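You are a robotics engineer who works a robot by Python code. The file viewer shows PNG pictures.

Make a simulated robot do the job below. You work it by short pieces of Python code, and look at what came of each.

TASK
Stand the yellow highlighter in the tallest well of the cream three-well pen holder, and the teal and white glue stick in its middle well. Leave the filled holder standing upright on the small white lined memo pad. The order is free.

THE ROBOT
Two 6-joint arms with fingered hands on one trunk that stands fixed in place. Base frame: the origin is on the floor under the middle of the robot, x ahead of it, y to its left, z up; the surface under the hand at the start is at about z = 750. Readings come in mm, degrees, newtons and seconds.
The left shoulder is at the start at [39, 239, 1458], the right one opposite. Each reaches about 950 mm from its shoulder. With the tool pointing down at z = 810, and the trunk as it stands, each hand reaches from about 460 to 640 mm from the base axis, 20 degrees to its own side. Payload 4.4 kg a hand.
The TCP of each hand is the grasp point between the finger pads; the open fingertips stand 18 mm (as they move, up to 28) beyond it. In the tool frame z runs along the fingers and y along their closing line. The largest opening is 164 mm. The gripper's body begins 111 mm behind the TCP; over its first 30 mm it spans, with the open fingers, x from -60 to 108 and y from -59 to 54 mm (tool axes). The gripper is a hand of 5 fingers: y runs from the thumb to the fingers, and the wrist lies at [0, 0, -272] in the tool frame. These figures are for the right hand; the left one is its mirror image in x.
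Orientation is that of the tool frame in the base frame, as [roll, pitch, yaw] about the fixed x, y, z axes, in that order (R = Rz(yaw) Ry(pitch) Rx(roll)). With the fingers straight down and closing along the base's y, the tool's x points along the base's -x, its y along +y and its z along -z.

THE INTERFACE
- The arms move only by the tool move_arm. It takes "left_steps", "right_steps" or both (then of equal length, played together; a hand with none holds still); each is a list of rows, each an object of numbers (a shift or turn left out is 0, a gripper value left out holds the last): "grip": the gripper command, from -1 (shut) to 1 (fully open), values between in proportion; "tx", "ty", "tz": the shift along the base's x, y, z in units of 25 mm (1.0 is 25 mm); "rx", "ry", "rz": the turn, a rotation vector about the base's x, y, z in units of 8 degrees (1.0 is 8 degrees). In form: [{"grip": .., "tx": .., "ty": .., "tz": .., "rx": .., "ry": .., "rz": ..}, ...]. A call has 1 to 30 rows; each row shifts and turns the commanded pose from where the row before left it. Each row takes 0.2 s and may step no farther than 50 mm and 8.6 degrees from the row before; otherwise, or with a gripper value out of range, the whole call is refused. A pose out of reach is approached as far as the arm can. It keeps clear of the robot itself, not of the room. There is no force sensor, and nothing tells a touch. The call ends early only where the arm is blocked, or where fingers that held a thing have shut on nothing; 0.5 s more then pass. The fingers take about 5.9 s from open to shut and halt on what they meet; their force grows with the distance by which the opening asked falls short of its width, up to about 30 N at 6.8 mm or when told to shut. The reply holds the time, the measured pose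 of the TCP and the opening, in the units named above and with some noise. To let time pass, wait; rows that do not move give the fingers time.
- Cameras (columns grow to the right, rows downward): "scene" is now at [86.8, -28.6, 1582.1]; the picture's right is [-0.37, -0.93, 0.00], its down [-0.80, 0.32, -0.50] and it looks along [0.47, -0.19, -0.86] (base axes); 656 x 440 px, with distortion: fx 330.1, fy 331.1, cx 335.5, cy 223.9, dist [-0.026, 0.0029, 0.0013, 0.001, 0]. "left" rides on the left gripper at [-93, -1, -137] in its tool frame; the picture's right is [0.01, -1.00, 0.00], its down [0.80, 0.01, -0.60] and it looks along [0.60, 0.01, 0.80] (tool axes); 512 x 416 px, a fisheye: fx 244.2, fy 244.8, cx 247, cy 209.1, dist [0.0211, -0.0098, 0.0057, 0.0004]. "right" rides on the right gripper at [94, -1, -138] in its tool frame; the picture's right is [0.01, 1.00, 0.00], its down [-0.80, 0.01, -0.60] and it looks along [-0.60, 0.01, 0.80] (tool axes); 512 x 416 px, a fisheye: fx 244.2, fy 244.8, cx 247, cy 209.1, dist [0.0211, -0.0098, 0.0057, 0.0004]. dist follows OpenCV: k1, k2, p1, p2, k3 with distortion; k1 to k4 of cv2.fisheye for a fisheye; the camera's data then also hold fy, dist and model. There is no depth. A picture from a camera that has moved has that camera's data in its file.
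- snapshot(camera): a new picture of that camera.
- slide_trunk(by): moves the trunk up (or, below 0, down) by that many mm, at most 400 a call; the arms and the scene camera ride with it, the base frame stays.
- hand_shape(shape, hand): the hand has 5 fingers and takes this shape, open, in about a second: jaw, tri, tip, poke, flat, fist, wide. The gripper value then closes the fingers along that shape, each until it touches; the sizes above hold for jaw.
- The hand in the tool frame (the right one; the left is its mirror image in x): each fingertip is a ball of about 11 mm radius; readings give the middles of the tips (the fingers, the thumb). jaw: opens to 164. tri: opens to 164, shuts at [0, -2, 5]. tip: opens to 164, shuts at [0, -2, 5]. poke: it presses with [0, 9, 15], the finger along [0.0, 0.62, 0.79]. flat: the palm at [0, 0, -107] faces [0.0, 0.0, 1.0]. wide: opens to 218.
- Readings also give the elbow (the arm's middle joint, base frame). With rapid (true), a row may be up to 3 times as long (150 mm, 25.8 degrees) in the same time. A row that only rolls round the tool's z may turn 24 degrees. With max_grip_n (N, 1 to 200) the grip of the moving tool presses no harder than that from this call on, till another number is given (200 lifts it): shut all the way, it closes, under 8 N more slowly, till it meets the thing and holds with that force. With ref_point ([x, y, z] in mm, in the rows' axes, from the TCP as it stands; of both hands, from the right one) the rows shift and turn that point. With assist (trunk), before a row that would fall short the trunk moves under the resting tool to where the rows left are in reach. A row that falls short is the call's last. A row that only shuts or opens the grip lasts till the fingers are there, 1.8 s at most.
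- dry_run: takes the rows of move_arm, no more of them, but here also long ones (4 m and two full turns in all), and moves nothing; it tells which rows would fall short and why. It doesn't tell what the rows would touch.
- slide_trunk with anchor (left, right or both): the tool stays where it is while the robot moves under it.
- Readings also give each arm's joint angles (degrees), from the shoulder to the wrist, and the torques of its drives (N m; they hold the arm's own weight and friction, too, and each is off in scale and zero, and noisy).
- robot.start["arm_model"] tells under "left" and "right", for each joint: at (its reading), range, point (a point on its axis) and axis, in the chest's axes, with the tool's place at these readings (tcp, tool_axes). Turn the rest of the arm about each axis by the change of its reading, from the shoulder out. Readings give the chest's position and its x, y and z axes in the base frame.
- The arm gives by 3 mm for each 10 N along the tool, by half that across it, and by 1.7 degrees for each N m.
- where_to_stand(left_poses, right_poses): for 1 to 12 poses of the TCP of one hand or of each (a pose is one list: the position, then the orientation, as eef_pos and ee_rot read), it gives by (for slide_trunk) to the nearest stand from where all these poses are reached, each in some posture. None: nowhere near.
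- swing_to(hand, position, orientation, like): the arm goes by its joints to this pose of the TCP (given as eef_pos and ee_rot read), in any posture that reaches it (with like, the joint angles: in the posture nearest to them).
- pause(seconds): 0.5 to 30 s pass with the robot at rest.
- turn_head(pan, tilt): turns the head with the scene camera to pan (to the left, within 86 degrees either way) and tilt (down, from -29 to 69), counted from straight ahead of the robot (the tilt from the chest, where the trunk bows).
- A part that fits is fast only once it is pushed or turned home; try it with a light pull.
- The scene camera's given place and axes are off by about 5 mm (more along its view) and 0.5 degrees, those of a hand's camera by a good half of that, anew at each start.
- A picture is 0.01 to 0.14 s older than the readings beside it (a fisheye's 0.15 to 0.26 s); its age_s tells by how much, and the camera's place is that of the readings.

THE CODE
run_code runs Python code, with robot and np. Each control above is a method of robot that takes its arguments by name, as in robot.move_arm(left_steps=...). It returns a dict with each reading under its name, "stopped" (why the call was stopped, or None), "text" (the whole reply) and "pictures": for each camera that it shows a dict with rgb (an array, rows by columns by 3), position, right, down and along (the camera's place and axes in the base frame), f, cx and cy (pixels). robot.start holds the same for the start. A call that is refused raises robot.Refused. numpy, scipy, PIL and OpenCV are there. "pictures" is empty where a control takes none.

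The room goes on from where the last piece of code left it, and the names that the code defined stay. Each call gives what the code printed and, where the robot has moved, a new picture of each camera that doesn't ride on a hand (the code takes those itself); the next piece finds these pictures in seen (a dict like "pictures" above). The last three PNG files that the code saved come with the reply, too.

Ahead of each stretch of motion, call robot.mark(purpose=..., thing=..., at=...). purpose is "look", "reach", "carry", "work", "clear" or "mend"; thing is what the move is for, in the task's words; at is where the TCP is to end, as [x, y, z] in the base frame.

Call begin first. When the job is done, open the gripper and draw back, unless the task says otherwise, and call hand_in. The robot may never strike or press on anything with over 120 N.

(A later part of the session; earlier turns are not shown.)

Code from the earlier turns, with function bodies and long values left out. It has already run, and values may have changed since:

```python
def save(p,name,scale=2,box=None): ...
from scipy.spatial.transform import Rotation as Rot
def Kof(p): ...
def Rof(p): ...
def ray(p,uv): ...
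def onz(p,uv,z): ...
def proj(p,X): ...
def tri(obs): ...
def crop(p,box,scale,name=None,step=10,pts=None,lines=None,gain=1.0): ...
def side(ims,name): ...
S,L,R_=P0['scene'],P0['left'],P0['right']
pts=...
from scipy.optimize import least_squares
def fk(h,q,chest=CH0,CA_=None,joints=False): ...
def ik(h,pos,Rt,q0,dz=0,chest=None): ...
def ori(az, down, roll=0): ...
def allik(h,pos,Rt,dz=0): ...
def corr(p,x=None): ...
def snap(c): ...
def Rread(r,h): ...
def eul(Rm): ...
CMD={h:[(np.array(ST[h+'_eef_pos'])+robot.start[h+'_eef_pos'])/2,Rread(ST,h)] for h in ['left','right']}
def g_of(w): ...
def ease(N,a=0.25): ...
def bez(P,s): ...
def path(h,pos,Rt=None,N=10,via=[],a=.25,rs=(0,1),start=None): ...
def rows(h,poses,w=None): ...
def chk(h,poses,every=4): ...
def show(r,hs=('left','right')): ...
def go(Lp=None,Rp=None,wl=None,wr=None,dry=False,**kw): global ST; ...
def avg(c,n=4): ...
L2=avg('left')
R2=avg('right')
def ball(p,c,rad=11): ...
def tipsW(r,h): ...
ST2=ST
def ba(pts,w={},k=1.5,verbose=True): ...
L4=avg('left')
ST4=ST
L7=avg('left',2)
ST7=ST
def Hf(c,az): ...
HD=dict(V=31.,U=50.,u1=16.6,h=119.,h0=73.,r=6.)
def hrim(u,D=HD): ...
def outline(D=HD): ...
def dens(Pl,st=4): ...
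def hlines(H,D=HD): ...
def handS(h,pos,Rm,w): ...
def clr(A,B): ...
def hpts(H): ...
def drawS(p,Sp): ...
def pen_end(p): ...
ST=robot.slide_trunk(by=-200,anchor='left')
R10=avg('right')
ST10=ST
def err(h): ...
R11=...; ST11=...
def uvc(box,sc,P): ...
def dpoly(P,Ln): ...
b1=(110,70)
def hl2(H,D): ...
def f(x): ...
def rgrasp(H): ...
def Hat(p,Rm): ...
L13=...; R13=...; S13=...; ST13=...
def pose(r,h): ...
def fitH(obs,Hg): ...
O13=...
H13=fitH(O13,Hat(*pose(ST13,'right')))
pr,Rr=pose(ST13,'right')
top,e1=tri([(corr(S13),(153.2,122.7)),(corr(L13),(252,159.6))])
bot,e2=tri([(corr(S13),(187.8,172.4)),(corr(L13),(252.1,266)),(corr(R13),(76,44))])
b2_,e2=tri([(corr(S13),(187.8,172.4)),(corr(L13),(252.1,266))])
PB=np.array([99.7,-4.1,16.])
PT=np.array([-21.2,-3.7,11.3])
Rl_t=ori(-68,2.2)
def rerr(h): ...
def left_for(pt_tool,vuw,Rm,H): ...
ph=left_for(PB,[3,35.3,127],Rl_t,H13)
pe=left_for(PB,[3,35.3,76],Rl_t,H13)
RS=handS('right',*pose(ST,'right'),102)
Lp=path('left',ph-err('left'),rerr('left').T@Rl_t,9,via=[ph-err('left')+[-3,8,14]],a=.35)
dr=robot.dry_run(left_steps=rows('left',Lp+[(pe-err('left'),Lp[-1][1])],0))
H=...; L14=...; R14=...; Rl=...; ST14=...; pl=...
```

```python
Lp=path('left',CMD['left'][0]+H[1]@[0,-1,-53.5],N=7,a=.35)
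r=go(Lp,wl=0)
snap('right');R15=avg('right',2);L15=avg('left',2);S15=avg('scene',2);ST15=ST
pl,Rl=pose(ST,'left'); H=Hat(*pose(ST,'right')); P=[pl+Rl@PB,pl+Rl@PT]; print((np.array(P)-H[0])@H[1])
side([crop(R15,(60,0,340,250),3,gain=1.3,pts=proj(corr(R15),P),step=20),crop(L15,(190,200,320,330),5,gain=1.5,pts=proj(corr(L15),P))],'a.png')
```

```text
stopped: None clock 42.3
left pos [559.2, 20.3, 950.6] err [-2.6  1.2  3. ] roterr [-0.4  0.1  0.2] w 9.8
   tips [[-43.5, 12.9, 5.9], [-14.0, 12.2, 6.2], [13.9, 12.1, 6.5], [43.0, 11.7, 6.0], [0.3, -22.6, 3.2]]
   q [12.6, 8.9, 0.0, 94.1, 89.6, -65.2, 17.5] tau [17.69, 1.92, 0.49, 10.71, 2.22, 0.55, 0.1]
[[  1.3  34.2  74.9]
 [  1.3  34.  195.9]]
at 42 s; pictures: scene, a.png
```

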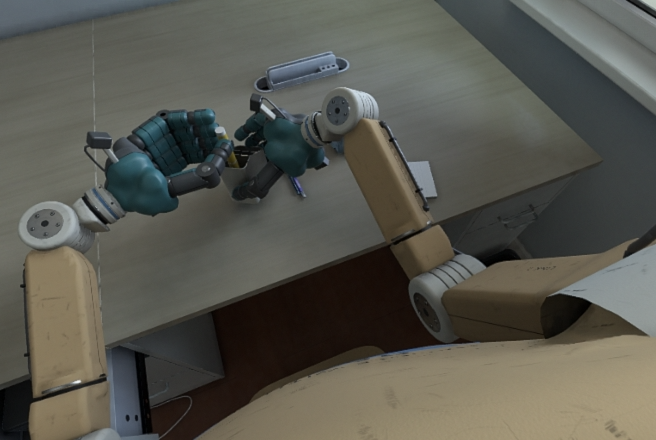

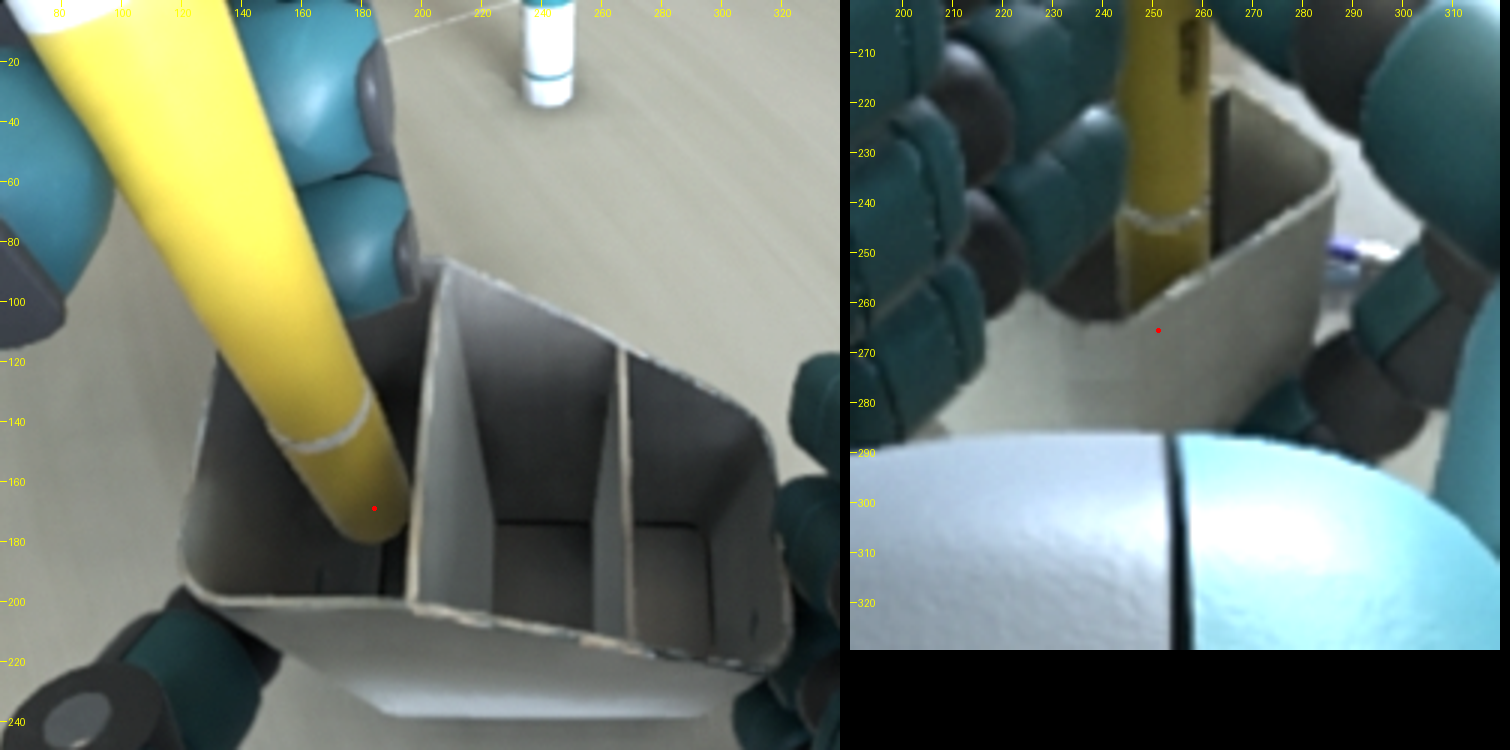

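```python
robot.mark(purpose="clear",thing="yellow highlighter",at=list(ST['left_eef_pos']))
r=go([tuple(CMD['left'])],wl=30)
snap('right');R16=avg('right',2);L16=avg('left',2);S16=avg('scene',2);ST16=ST
side([crop(R16,(60,0,340,250),3,gain=1.3,step=20),crop(L16,(190,180,320,310),5,gain=1.5)],'a.png')
```

```text
stopped: None clock 43.6
left pos [559.4, 20.3, 951.1] err [-2.4  1.2  3.5] roterr [-0.4  0.1  0.2] w 30.7
   tips [[-43.6, 26.0, 7.1], [-14.1, 26.0, 6.4], [13.6, 26.1, 7.2], [43.0, 26.3, 6.3], [0.4, -29.8, 3.1]]
   q [12.7, 8.9, 0.0, 94.2, 89.5, -65.2, 17.7] tau [17.26, 2.41, 0.98, 11.21, 2.26, 0.52, -0.09]
at 44 s; pictures: scene, a.png
```

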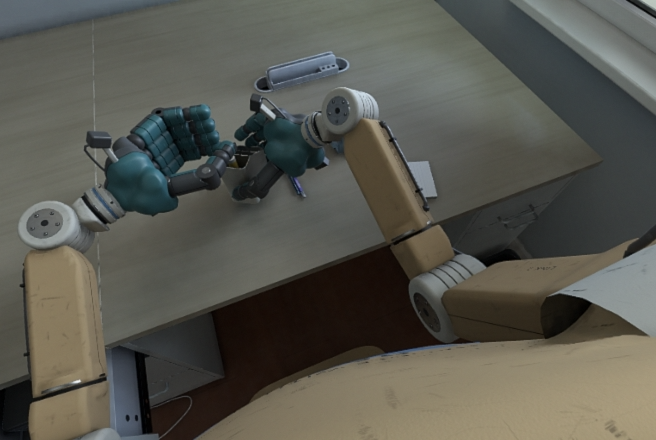

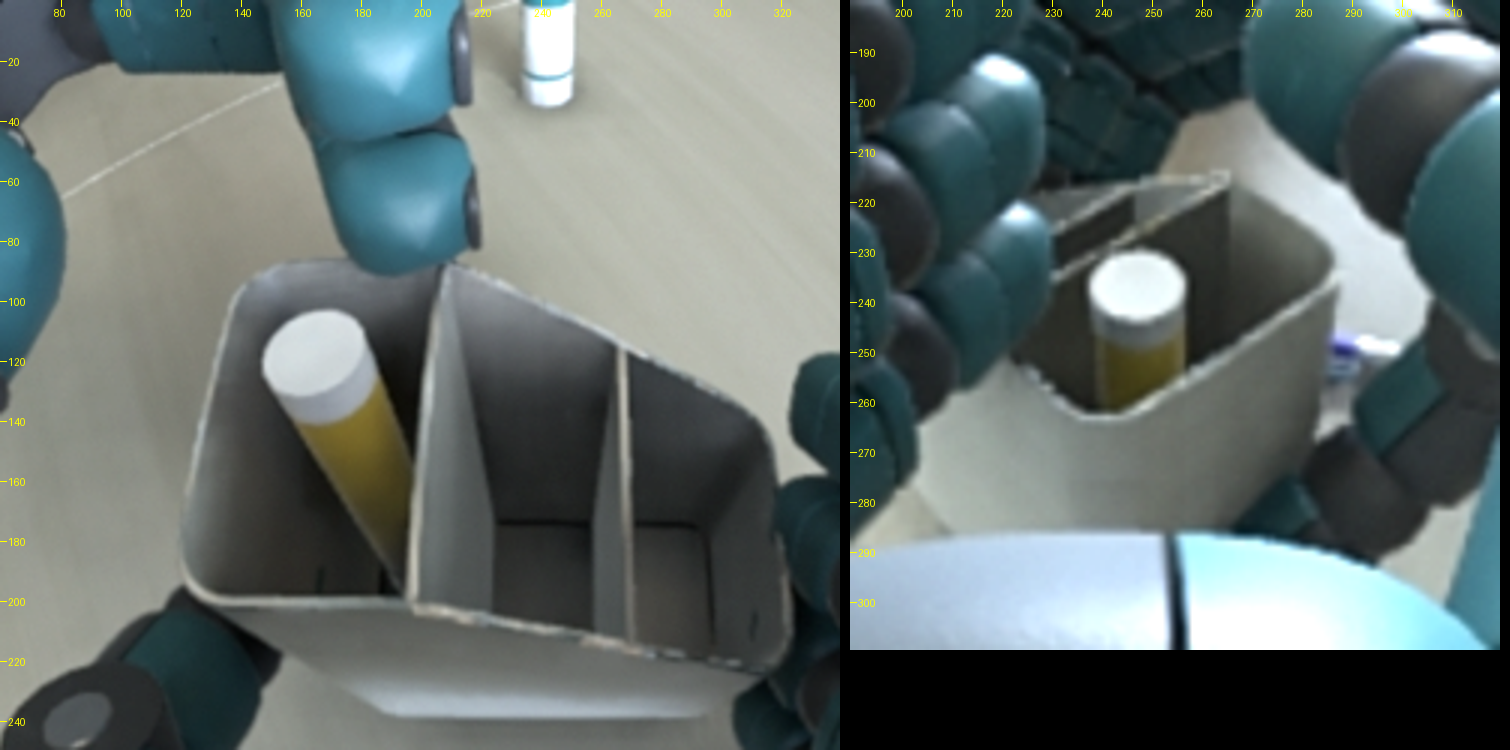

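```python
H=Hat(*pose(ST,'right'))
ht,e=tri([(corr(R16),(164,117)),(corr(L16),(247,237))]); print((ht-H[0])@H[1],e)
RS=handS('right',*pose(ST,'right'),102)
OB=np.vstack([hpts(H),[list(ht+8*np.array([np.cos(t),np.sin(t),0]))+[1] for t in np.arange(0,6.28,.5)],[list(ht)+[1]]])
for th in (40,45,50,55):
  for aL in (-65,-75,-85):
    for v in (0,8):
        Rm=ori(aL,th)
        for w in np.arange(115,160,1.):
            p=left_for(np.array([0,0,5.]),[v,0,w],Rm,H)
            if min(clr(handS('left',p,Rm,20),OB),clr(handS('left',p,Rm,36),OB))>1.5: break
        q,e=ik('left',p-[8,-2,-6],Rm,[25,0,0,100,20,-90,40],-200)
        print(th,aL,v,'pinch w',w,'bottom',round(w+14*np.cos(np.radians(th))+7-95),'right hand',round(min(clr(handS('left',p+[0,0,k],Rm,36),RS) for k in (0,20,40,60,80))),q.round())
```

```text
[  7.3  34.9 121.4] [array([-1.2,  1. ]), array([-0.8, -0.2])]
40 -65 0 pinch w 159.0 bottom 82 right hand 6 [ 28.   0.   0. 101.  42. -92.  49.]
40 -65 8 pinch w 133.0 bottom 56 right hand 13 [ 26.   1.   0.  98.  43. -89.  46.]
40 -75 0 pinch w 158.0 bottom 81 right hand 11 [ 32.   4.   0.  93.  51. -94.  41.]
40 -75 8 pinch w 151.0 bottom 74 right hand 18 [ 32.   5.   0.  92.  52. -93.  40.]
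40 -85 0 pinch w 153.0 bottom 76 right hand 17 [ 37.   7.   0.  84.  58. -97.  32.]
40 -85 8 pinch w 146.0 bottom 69 right hand 24 [ 37.   7.   0.  82.  58. -96.  30.]
45 -65 0 pinch w 159.0 bottom 81 right hand 6 [ 31.  -1.   0. 100.  37. -97.  50.]
45 -65 8 pinch w 132.0 bottom 54 right hand 13 [ 29.  -0.   0.  97.  38. -94.  47.]
45 -75 0 pinch w 156.0 bottom 78 right hand 11 [ 34.   3.   0.  93.  46. -98.  42.]
45 -75 8 pinch w 132.0 bottom 54 right hand 18 [ 33.   3.   0.  90.  46. -96.  39.]
45 -85 0 pinch w 151.0 bottom 73 right hand 17 [  38.    5.    0.   84.   52. -100.   33.]
45 -85 8 pinch w 133.0 bottom 55 right hand 21 [ 38.   6.   0.  82.  52. -99.  31.]
50 -65 0 pinch w 158.0 bottom 79 right hand 6 [  33.   -2.    0.   98.   33. -102.   51.]
50 -65 8 pinch w 132.0 bottom 53 right hand 12 [ 31.  -2.   0.  96.  33. -99.  48.]
50 -75 0 pinch w 153.0 bottom 74 right hand 11 [  37.    1.    0.   92.   41. -102.   43.]
50 -75 8 pinch w 132.0 bottom 53 right hand 18 [  35.    2.    0.   90.   41. -100.   41.]
50 -85 0 pinch w 148.0 bottom 69 right hand 17 [  40.    3.    0.   84.   46. -104.   34.]
50 -85 8 pinch w 133.0 bottom 54 right hand 17 [  39.    4.    0.   82.   47. -102.   32.]
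55 -65 0 pinch w 154.0 bottom 74 right hand 5 [  36.   -4.    0.   96.   28. -105.   51.]
55 -65 8 pinch w 132.0 bottom 52 right hand 12 [  34.   -4.    0.   94.   28. -103.   49.]
55 -75 0 pinch w 150.0 bottom 70 right hand 11 [  39.   -1.    0.   90.   35. -106.   43.]
55 -75 8 pinch w 132.0 bottom 52 right hand 18 [  38.   -0.    0.   89.   35. -104.   41.]
55 -85 0 pinch w 143.0 bottom 63 right hand 14 [  42.    1.    0.   83.   40. -107.   34.]
55 -85 8 pinch w 133.0 bottom 53 right hand 14 [  41.    2.    0.   82.   41. -106.   33.]
at 44 s; pictures: none, as the robot has not moved
```

```python
GL=np.array([724.3,233.8,829.]); Rgl=ori(-50,48)
pgl=GL-5.5*Rgl[:,2]; ppre=pgl-42*Rgl[:,2]
p=CMD['left'][0]
Lp=path('left',ppre-err('left'),rerr('left').T@Rgl,16,via=[p+[-15,90,22],ppre+[-35,0,45]],a=.3,rs=(.15,1))
GSt=np.array([[724.3,233.8,z,13] for z in range(760,836,5)],float)
cl=np.array([(clr(handS('left',p_+err('left'),Rm,56 if i>2 else 30),OB),clr(handS('left',p_+err('left'),Rm,56),RS),clr(handS('left',p_+err('left'),Rm,56),GSt)) for i,(p_,Rm) in enumerate(Lp)]); print(cl.T.round())
chk('left',Lp+[(pgl,Rgl)],5)
dr=robot.dry_run(left_steps=rows('left',Lp+[(pgl,Rgl)],56)); print(dr['text'])
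if 'every row is in reach' in dr['text'] and cl.min()>1:
    robot.mark(purpose="reach",thing="teal and white glue stick",at=pgl.tolist())
    r=go(Lp,wl=[30,30,30]+[56]*13)
    snap('left');L17=avg('left',3);R17=avg('right',2);S17=avg('scene',3);ST17=ST
    P=[[724.3,233.8,846],[724.3,233.8,751]]
    crop(L17,(170,100,330,300),6,'a.png',gain=1.2,pts=proj(corr(L17),P))
    side([crop(S17,(90,100,170,190),8,gain=1.4,pts=proj(corr(S17),P)),crop(R17,(60,0,340,250),3,gain=1.2,step=20)],'b.png')
```

```text
[[  5.   8.  16.  40.  60.  69.  85. 105. 127. 150. 169. 180. 184. 185.
  185. 185.]
 [ 37.  45.  59.  78.  96. 115. 132. 149. 168. 186. 203. 212. 216. 217.
  216. 216.]
 [178. 173. 165. 151. 131. 111.  92.  77.  59.  43.  38.  33.  33.  33.
   31.  31.]]
left 0 [561.4  21.7 948.2] [ 13.2   9.2   0.   93.7  89.2 -65.6  19.1] 0.0
left 5 [582.5 117.3 946.4] [ 15.   23.9   0.   93.9  92.2 -65.   27.4] 0.0
left 10 [669.3 236.1 895.3] [ 28.4  31.9   0.   77.3  74.8 -73.1  37.1] 0.0
left 15 [706.3 257.  860.8] [ 36.2  28.2   0.   67.9  58.3 -77.   40.6] 0.0
left 16 [721.9 236.6 833.1] [ 38.2  24.6   0.   61.2  56.  -73.4  37.5] 0.0
every row is in reach
left fingertips at the last pose, as now bent (base frame): [[763.0, 227.0, 859.0], [749.0, 243.0, 840.0], [736.0, 259.0, 821.0], [722.0, 276.0, 801.0], [698.0, 217.0, 833.0]]
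stopped: None clock 47.3
left pos [704.5, 259.6, 862.4] err [-1.8  2.6  1.6] roterr [-0.5 -0.   0. ] w 55.0
   tips [[-43.2, 39.0, 6.6], [-14.2, 39.5, 6.8], [13.6, 39.2, 6.4], [43.2, 39.5, 6.8], [0.1, -42.2, 2.6]]
   q [35.1, 28.8, 0.0, 70.0, 59.3, -76.2, 40.7] tau [25.54, 10.45, 0.53, 9.6, 1.11, 0.96, 0.05]
at 47 s; pictures: scene, a.png, b.png
```

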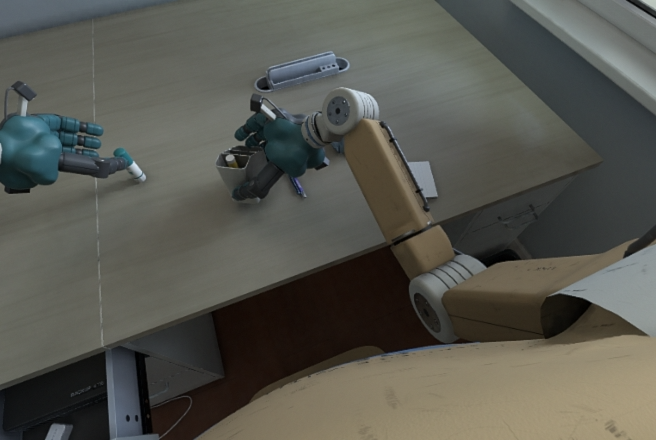

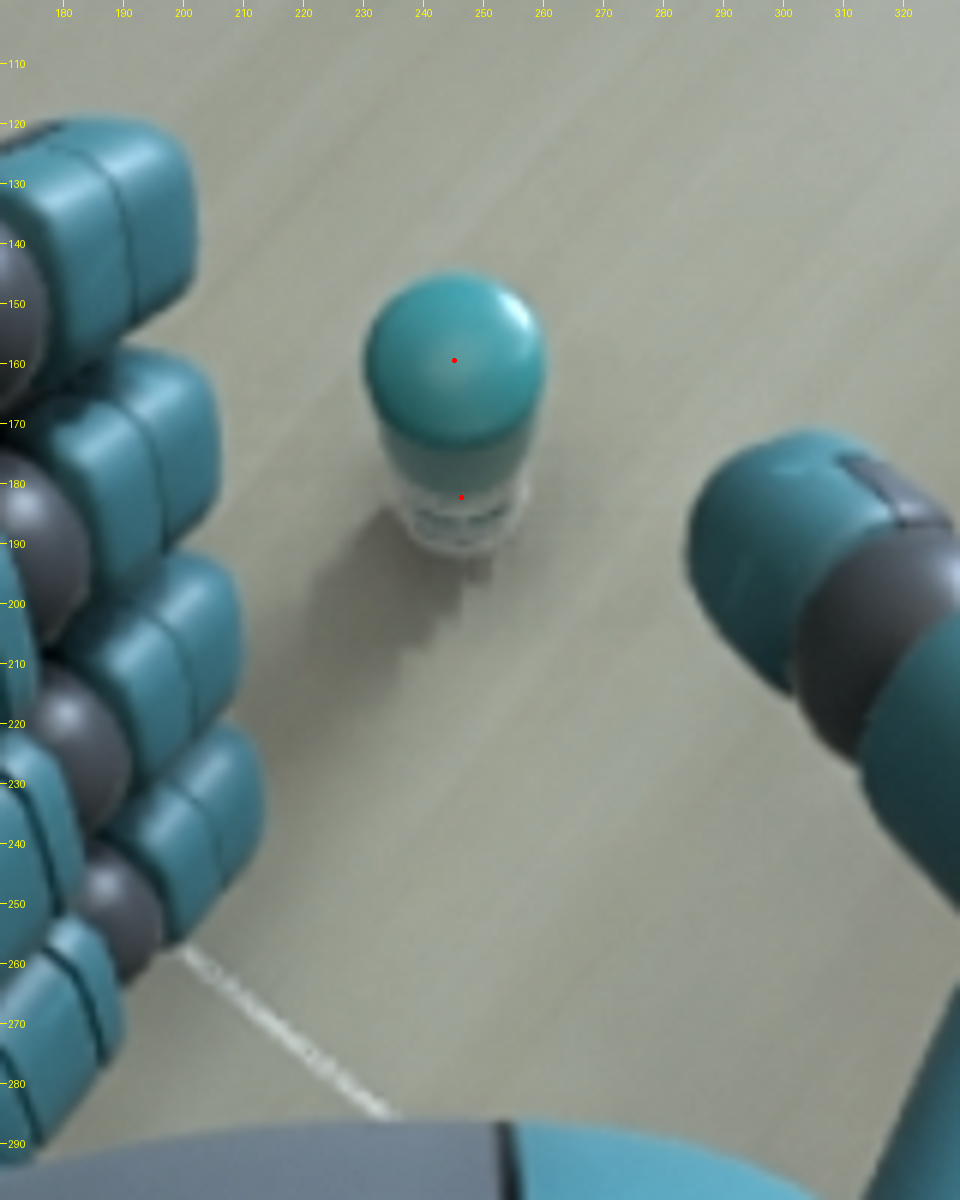

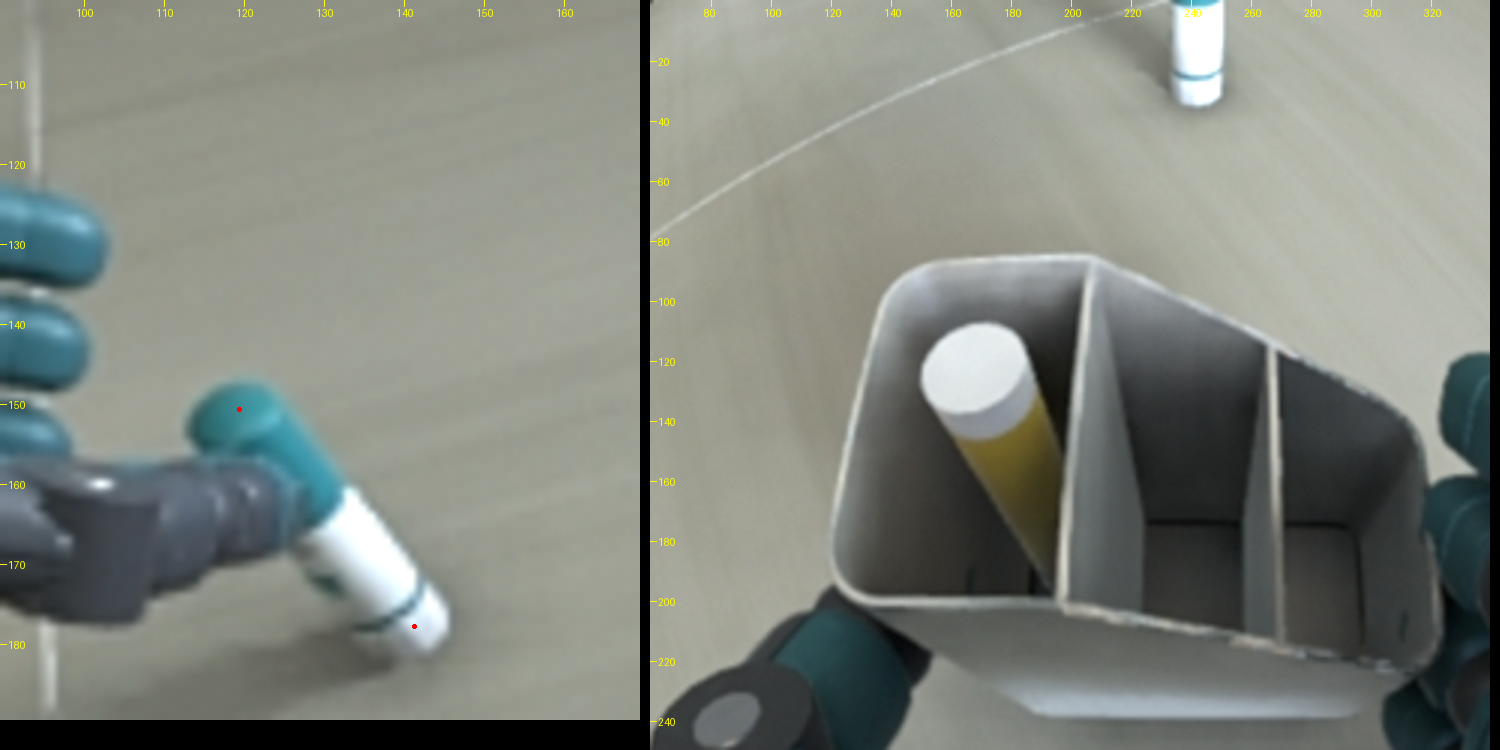

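```python
gt=onz(corr(L17),(245.2,159.5),845); print(gt)
GL=np.array([gt[0],gt[1],828.5]); pgl=GL-Rgl@[0,1.0,5.5]
Lp=path('left',pgl-err('left'),rerr('left').T@Rgl,6,a=.35)
r=go(Lp,wl=44)
snap('left');L18=avg('left',2);ST18=ST
P=np.array([[gt[0],gt[1],845],[gt[0],gt[1],751]])
crop(L18,(170,100,330,300),5,'a.png',gain=1.2,pts=proj(corr(L18),P))
print((tipsW(ST,'left')-[gt[0],gt[1],846])@Hf([0,0,0],-50)[1])
```

```text
[724.6 233.5 845. ]
stopped: None clock 48.9
left pos [720.1, 234.2, 832.6] err [-3.1  1.2  1.6] roterr [-0.3 -0.3 -0.4] w 44.0
   tips [[-43.0, 32.8, 7.5], [-13.7, 33.0, 6.9], [13.8, 32.8, 7.0], [42.9, 32.4, 7.1], [0.4, -35.6, 2.5]]
   q [37.3, 24.5, 0.0, 63.5, 55.8, -72.7, 37.5] tau [26.3, 10.31, 0.8, 11.08, 1.24, 0.85, 0.14]
[[ 33.8  29.4  10. ]
 [ 11.6  29.9  -9.2]
 [ -8.7  29.9 -27.7]
 [-30.3  29.8 -47.2]
 [ -2.3 -38.6 -15.7]]
at 49 s; pictures: scene, a.png
```

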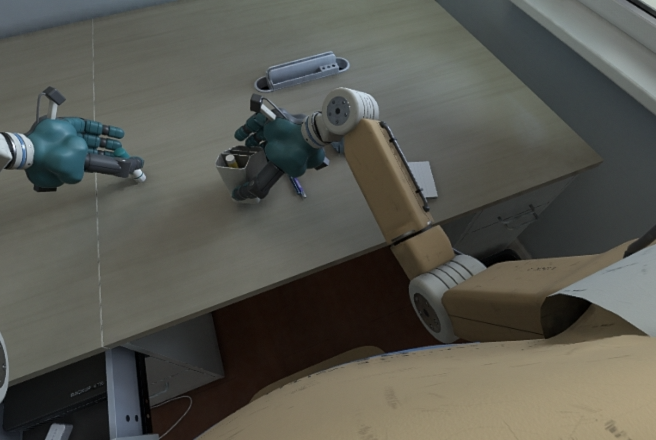

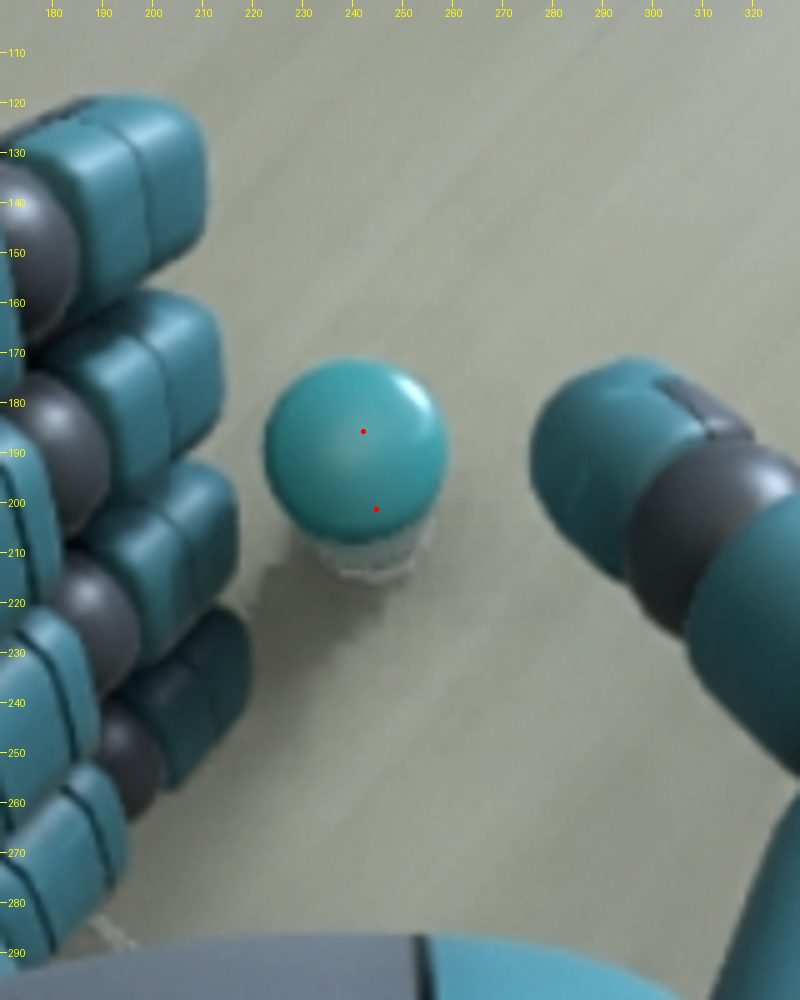

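```python
def intool(pairs,h):
    ps=[];Rs=[]
    for p,st in pairs:
        c=corr(p);t,Rm=pose(st,h); ps.append((c['position']-t)@Rm); Rs.append(Rm.T@Rof(c))
    q=dict(pairs[0][0]); q['position']=np.mean(ps,0); q['right'],q['down'],q['along']=Rot.from_matrix(Rs).mean().as_matrix().T
    print(np.array(ps).round(1).tolist()); return q
LT=intool([(L,robot.start),(L2,ST2),(L4,ST4),(L7,ST7),(L13,ST13),(L14,ST14),(L15,ST15),(L17,ST17),(L18,ST18)],'left')
RT=intool([(R_,robot.start),(R2,ST2),(R10,ST10),(R11,ST11),(R13,ST13),(R14,ST14),(R15,ST15)],'right')
def camW(T,t,Rm):
    q=dict(T); q['position']=t+Rm@T['position']; q['right'],q['down'],q['along']=(Rm@Rof(T)).T; return q
pl,Rl=pose(ST,'left')
g=onz(camW(LT,pl,Rl),(240.3,189.5),843); print(g, onz(camW(LT,*pose(ST17,'left')),(245.2,159.8),843), np.linalg.norm(np.diff(onz(camW(LT,pl,Rl),[(222,189.5),(258.7,189.5)],843),axis=0)))
dlt=np.array([g[0],g[1],828.8])-Rl@[0,0.5,5.5]-pl; print(dlt)
if np.linalg.norm(dlt)<7:
    Lp=path('left',CMD['left'][0]+dlt,N=2,a=0); Lp+=[Lp[-1]]*4
    r=go(Lp,wl=[38,34,0,0,0,0],max_grip_n=9)
    snap('left');L19=avg('left',2);ST19=ST;R19=avg('right',2)
    side([crop(L19,(170,100,330,300),5,gain=1.2),crop(R17,(220,0,270,50),8),crop(R19,(220,0,270,50),8)],'a.png')
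```

```text
[[-96.4, -2.8, -145.1], [-97.2, -1.9, -145.2], [-98.2, -3.5, -145.7], [-96.5, -4.2, -145.4], [-97.1, -0.6, -145.4], [-97.4, -2.9, -145.1], [-95.9, -1.6, -145.3], [-98.8, -4.0, -144.6], [-96.9, -1.0, -144.9]]
[[90.3, 2.1, -133.3], [91.1, 2.4, -135.4], [91.8, 2.1, -135.8], [91.7, 1.3, -132.7], [90.4, 2.2, -136.1], [90.3, 2.4, -136.1], [90.5, 2.4, -136.0]]
[723.3 234.9 843. ] [724.2 235.8 843. ] 24.792291908916592
[0.4 3.2 0.3]
stopped: None clock 52.4
left pos [720.2, 238.9, 831.6] err [-3.5  2.7  0.3] roterr [-0.3 -0.2 -0.2] w 18.6
   tips [[-42.0, 17.5, 4.8], [-13.5, 17.7, 5.9], [14.3, 18.3, 6.2], [42.6, 18.0, 5.8], [0.1, -24.7, 3.0]]
   q [37.3, 24.8, 0.0, 63.3, 56.1, -72.7, 37.3] tau [26.12, 9.9, 1.12, 9.62, 1.29, 0.77, -0.03]
at 52 s; pictures: scene, a.png
```

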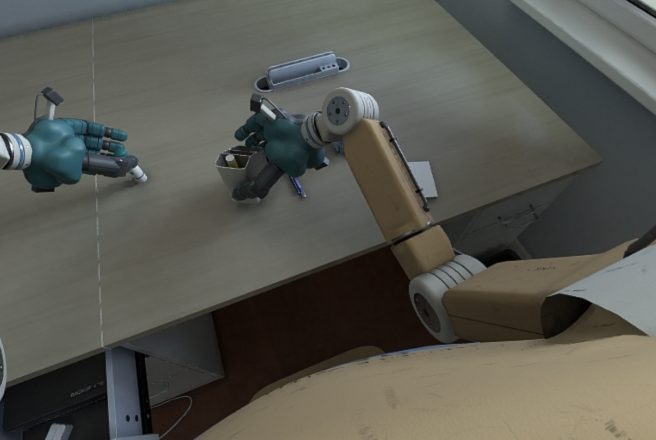

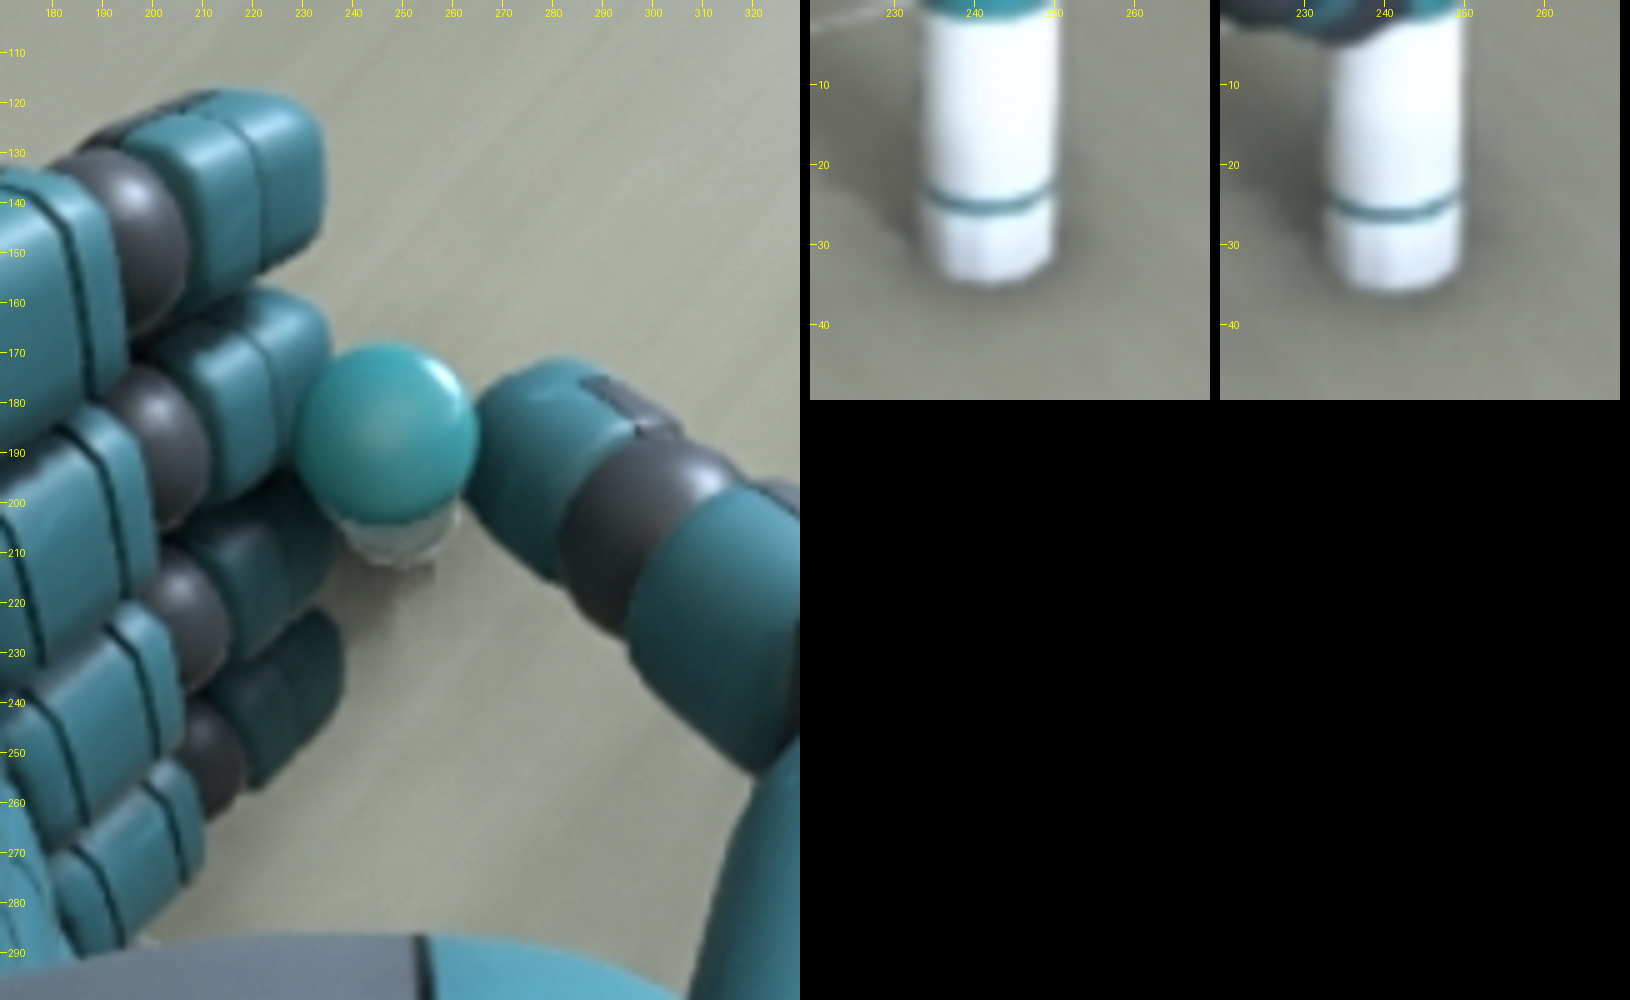

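```python
pl,Rl=pose(ST,'left'); cw=camW(LT,pl,Rl)
GT=(onz(cw,(246.8,186.2),845)-pl)@Rl; GB=(onz(cw,(248.5,202),751)-pl)@Rl; print(GT,GB)
H=Hat(*pose(ST,'right')); Rin=ori(-80,48)
ph=left_for(GB,[10,0,127],Rin,H); pe=left_for(GB,[10,0,56],Rin,H)
p=CMD['left'][0]; e_=err('left')
Lp=path('left',ph-e_,rerr('left').T@Rin,18,via=[p+[0,0,120],ph-e_+[35,75,12]],a=.3,rs=(.1,.95))
RS=handS('right',*pose(ST,'right'),102)
def stickS(p,Rm): return np.array([list(p+Rm@(GB+(GT-GB)*t))+[12.5] for t in np.linspace(.08,.9,12)])
cl=np.array([(clr(np.vstack([stickS(p_+e_,Rm),handS('left',p_+e_,Rm,20)]),OB),clr(handS('left',p_+e_,Rm,20),RS)) for p_,Rm in Lp]); print(cl.T.round())
chk('left',Lp+[(pe,Rin)],6)
dr=robot.dry_run(left_steps=rows('left',Lp+[(pe-e_,Rin)],0)); print(dr['text'])
if 'every row is in reach' in dr['text'] and cl.min()>3:
    robot.mark(purpose="carry",thing="teal and white glue stick",at=pe.tolist())
    r=go(Lp,wl=0)
    snap('left');L20=avg('left',3);R20=avg('right',3);S20=avg('scene',3);ST20=ST
    pl,Rl=pose(ST,'left'); P=[pl+Rl@GB,pl+Rl@GT]
    crop(L20,(180,140,320,270),7,'a.png',gain=1.3)
    crop(R20,(110,0,340,250),4,'b.png',gain=1.2,pts=proj(corr(R20),P))
    crop(S20,(175,80,295,210),7,'c.png',gain=1.5,pts=proj(corr(S20),P))
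```

```text
[-11.3  -1.5  -7.8] [51.7 -2.6 61.9]
[[176. 175. 172. 168. 163. 156. 146. 136. 124. 103.  76.  50.  26.  13.
   11.  10.  10.  10.]
 [201. 202. 203. 204. 204. 199. 187. 173. 159. 146. 125. 100.  76.  57.
   42.  33.  27.  26.]]
left 0 [723.6 236.2 833.9] [ 39.1  24.4   0.   61.4  55.  -74.1  38.4] 0.0
left 6 [697.8 189.4 928.3] [ 42.4  25.2   0.   73.1  57.4 -87.3  43.8] 0.0
left 12 [622.   47.6 983.4] [  45.1   12.6    0.    85.8   54.2 -102.1   46.1] 0.0
left 18 [594.2   1.5 911.9] [  38.8    4.     0.    85.1   46.9 -100.1   37.2] 0.0
every row is in reach
left fingertips at the last pose, as now bent (base frame): [[619.0, -32.0, 938.0], [615.0, -11.0, 918.0], [612.0, 10.0, 900.0], [608.0, 31.0, 880.0], [571.0, -6.0, 911.0]]
stopped: None clock 56.4
left pos [595.6, 1.0, 983.6] err [-2.5  1.9  1.1] roterr [-0.4  0.   0.1] w 18.6
   tips [[-42.0, 17.5, 4.8], [-13.5, 17.7, 5.9], [14.3, 18.3, 6.2], [42.6, 18.0, 5.8], [0.1, -24.7, 3.0]]
   q [43.1, 6.2, 0.0, 90.4, 50.4, -104.7, 44.3] tau [25.09, 3.91, 0.78, 8.5, 1.3, 0.91, 0.14]
at 56 s; pictures: scene, a.png, b.png, c.png
```

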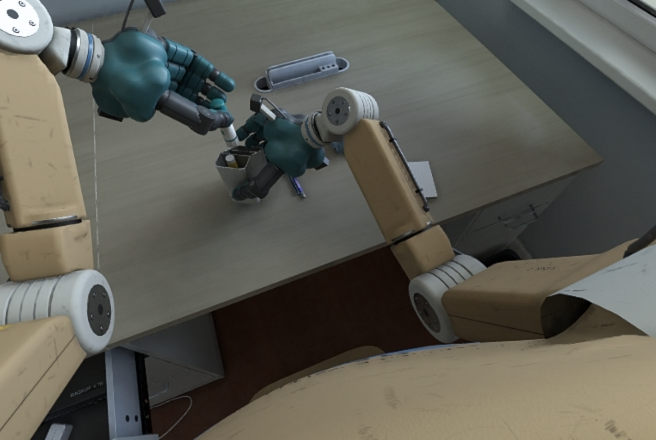

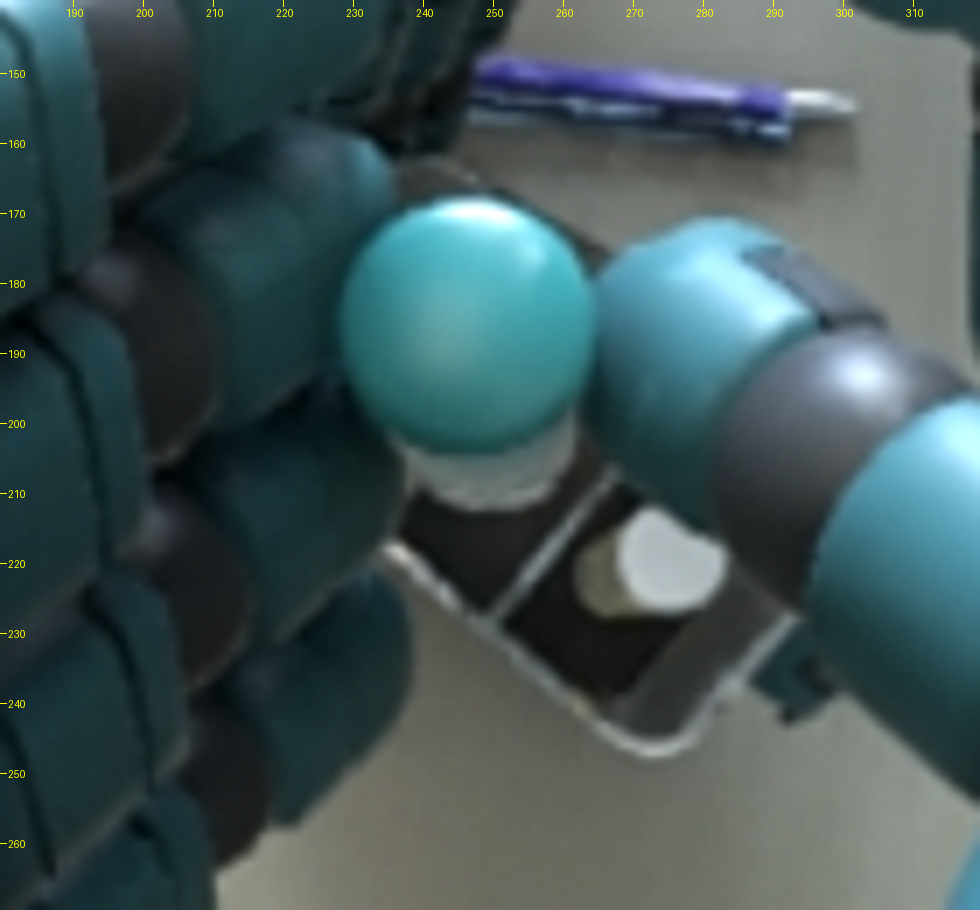

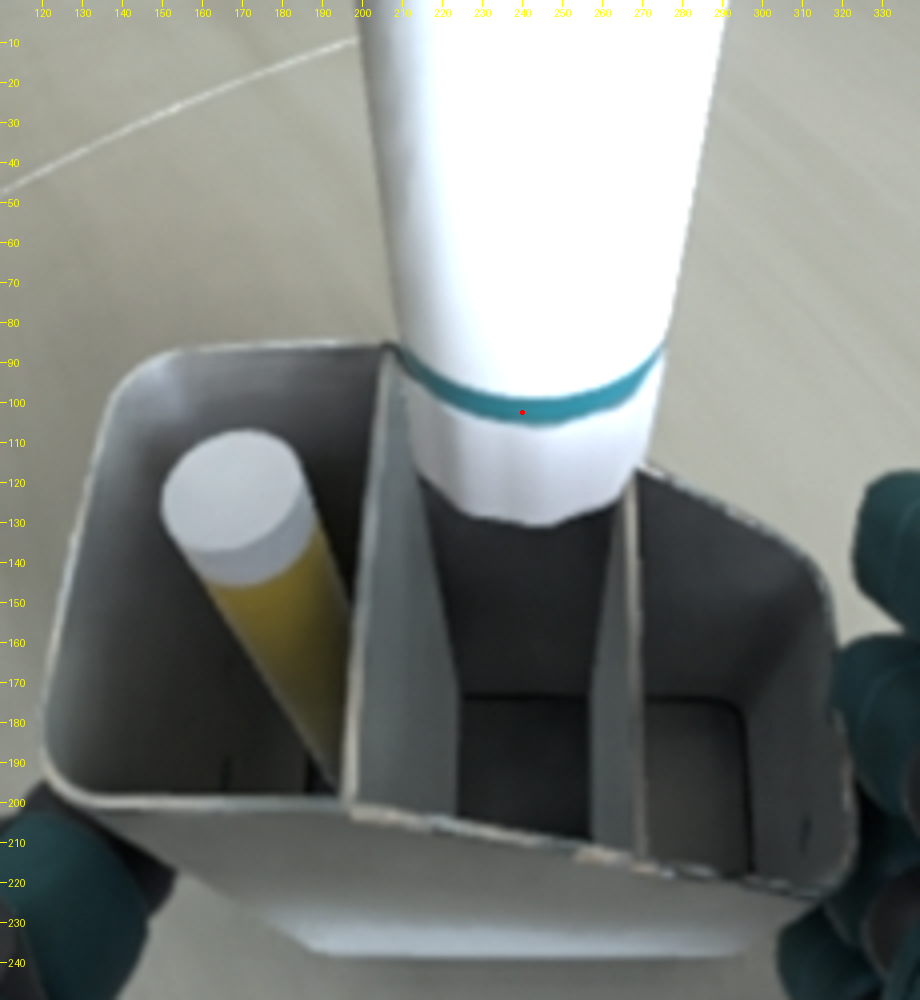

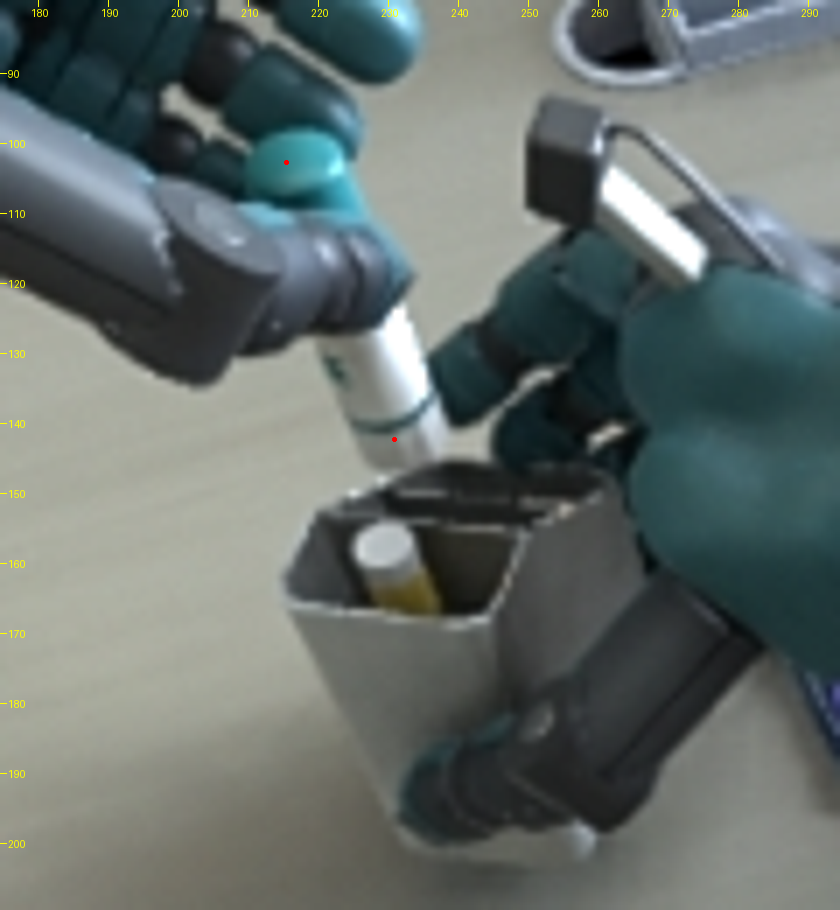

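```python
cH=dict(corr(R13)); cH['position']=(corr(R13)['position']-H13[0])@H13[1]; cH['right'],cH['down'],cH['along']=(H13[1].T@Rof(corr(R13))).T
print(cH['position'])
def axis_pt(c,a,b,rad):
    da,db=ray(c,a),ray(c,b); m=(da+db)/np.linalg.norm(da+db); return c['position']+m*rad/np.sin(np.arccos(da@db)/2)
for rad in (11.7,12.1): print(axis_pt(cH,(198.3,0),(291.5,0),rad),axis_pt(cH,(208.5,84),(275.5,84),rad))
print('dividers',onz(cH,[(205.2,100),(197,195)],116.7),onz(cH,[(267,122),(269.6,208)],91.6),'floor',onz(cH,[(224.3,174),(256.8,174)],2))
pl,Rl=pose(ST,'left'); H=Hat(*pose(ST,'right')); print((np.array([pl+Rl@GB,pl+Rl@GT])-H[0])@H[1])
cw=camW(LT,pl,Rl)
print('left cam: divider',(onz(cw,[(249.3,228),(266,208.3)],H[0][2]+116.7)-H[0])@H[1])
ht=onz(cH,(167,122),122.5); print('hl top',ht); ht=H[0]+H[1]@ht
OB=np.vstack([hpts(H),[list(ht+8*np.array([np.cos(t),np.sin(t),0]))+[1] for t in np.arange(0,6.28,.5)],[list(ht)+[1]]])
for dzz in (40,55,65,70,74): print(dzz,[round(clr(handS('left',pl-H[1][:,2]*dzz+Rl@[0,-1.8,0],Rl,w),OB),1) for w in (18,32)],round(clr(handS('left',pl-H[1][:,2]*dzz,Rl,32),RS)))
print((tipsW(ST,'left')-H[0])@H[1]-[0,0,70])
```

```text
[-58.1  -3.1 212.2]
[  4.7  -2.6 180. ] [  3.5  -1.9 146.8]
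[  6.8  -2.5 178.9] [  5.6  -1.8 144.6]
dividers [[ 20.7  16.6 116.7]
 [-28.5  16.3 116.7]] [[ 24.7 -16.1  91.6]
 [-27.2 -16.3  91.6]] floor [[ 27.6  15.3   2. ]
 [ 28.  -14.8   2. ]]
[[ 10.    0.8 129.3]
 [ 10.5   0.1 223.3]]
left cam: divider [[ 30.1  18.7 116.7]
 [  1.9  19.  116.6]]
hl top [  4.1  32.  122.5]
40 [np.float64(16.0), np.float64(21.2)] 40
55 [np.float64(7.4), np.float64(13.0)] 33
65 [np.float64(4.3), np.float64(6.3)] 27
70 [np.float64(2.0), np.float64(1.7)] 23
74 [np.float64(-1.4), np.float64(-1.8)] 21
[[ -1.  -34.5 164.5]
 [ 14.7 -21.5 144.6]
 [ 30.7  -8.8 125.8]
 [ 46.7   5.2 107.1]
 [ -3.6  18.6 137.6]]
at 56 s; pictures: none, as the robot has not moved
```

```python
p=CMD['left'][0]; lat=H[1]@[1.5,1.8,0]
Lp=[(p+lat*min(1,s*6+.3)+H[1]@[0,0,-69]*s,CMD['left'][1]) for s in ease(10,.35)]
r=go(Lp,wl=0)
snap('left');L21=avg('left',2);R21=avg('right',2);S21=avg('scene',2);ST21=ST
show(ST,['right'])
side([crop(L21,(170,110,330,290),5,gain=1.3),crop(R21,(110,0,340,250),4,gain=1.2)],'a.png')
```

```text
stopped: None clock 58.5
left pos [593.9, 2.3, 914.3] err [-2.9  1.1  0.8] roterr [-0.4  0.   0.1] w 18.6
   tips [[-42.0, 17.5, 4.8], [-13.5, 17.7, 5.9], [14.3, 18.3, 6.2], [42.6, 18.0, 5.8], [0.1, -24.7, 3.0]]
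   q [37.3, 4.1, 0.0, 87.0, 46.6, -99.7, 36.7] tau [24.76, 2.17, 0.35, 9.71, 1.34, 0.86, 0.07]
stopped: None clock 58.5
right pos [585.6, -20.1, 830.3] err [-1.4  0.5 -0. ] roterr [-0.1  0.1 -0.1] w 101.3
   tips [[43.2, 59.8, 7.3], [14.2, 60.2, 7.5], [-14.0, 59.8, 7.0], [-42.4, 60.3, 6.8], [0.2, -67.3, 2.9]]
   q [18.1, -0.3, 0.0, 95.4, 40.4, -78.8, 39.3] tau [18.36, -1.01, -1.23, 10.89, 1.65, 1.44, -0.27]
at 59 s; pictures: scene, a.png
```

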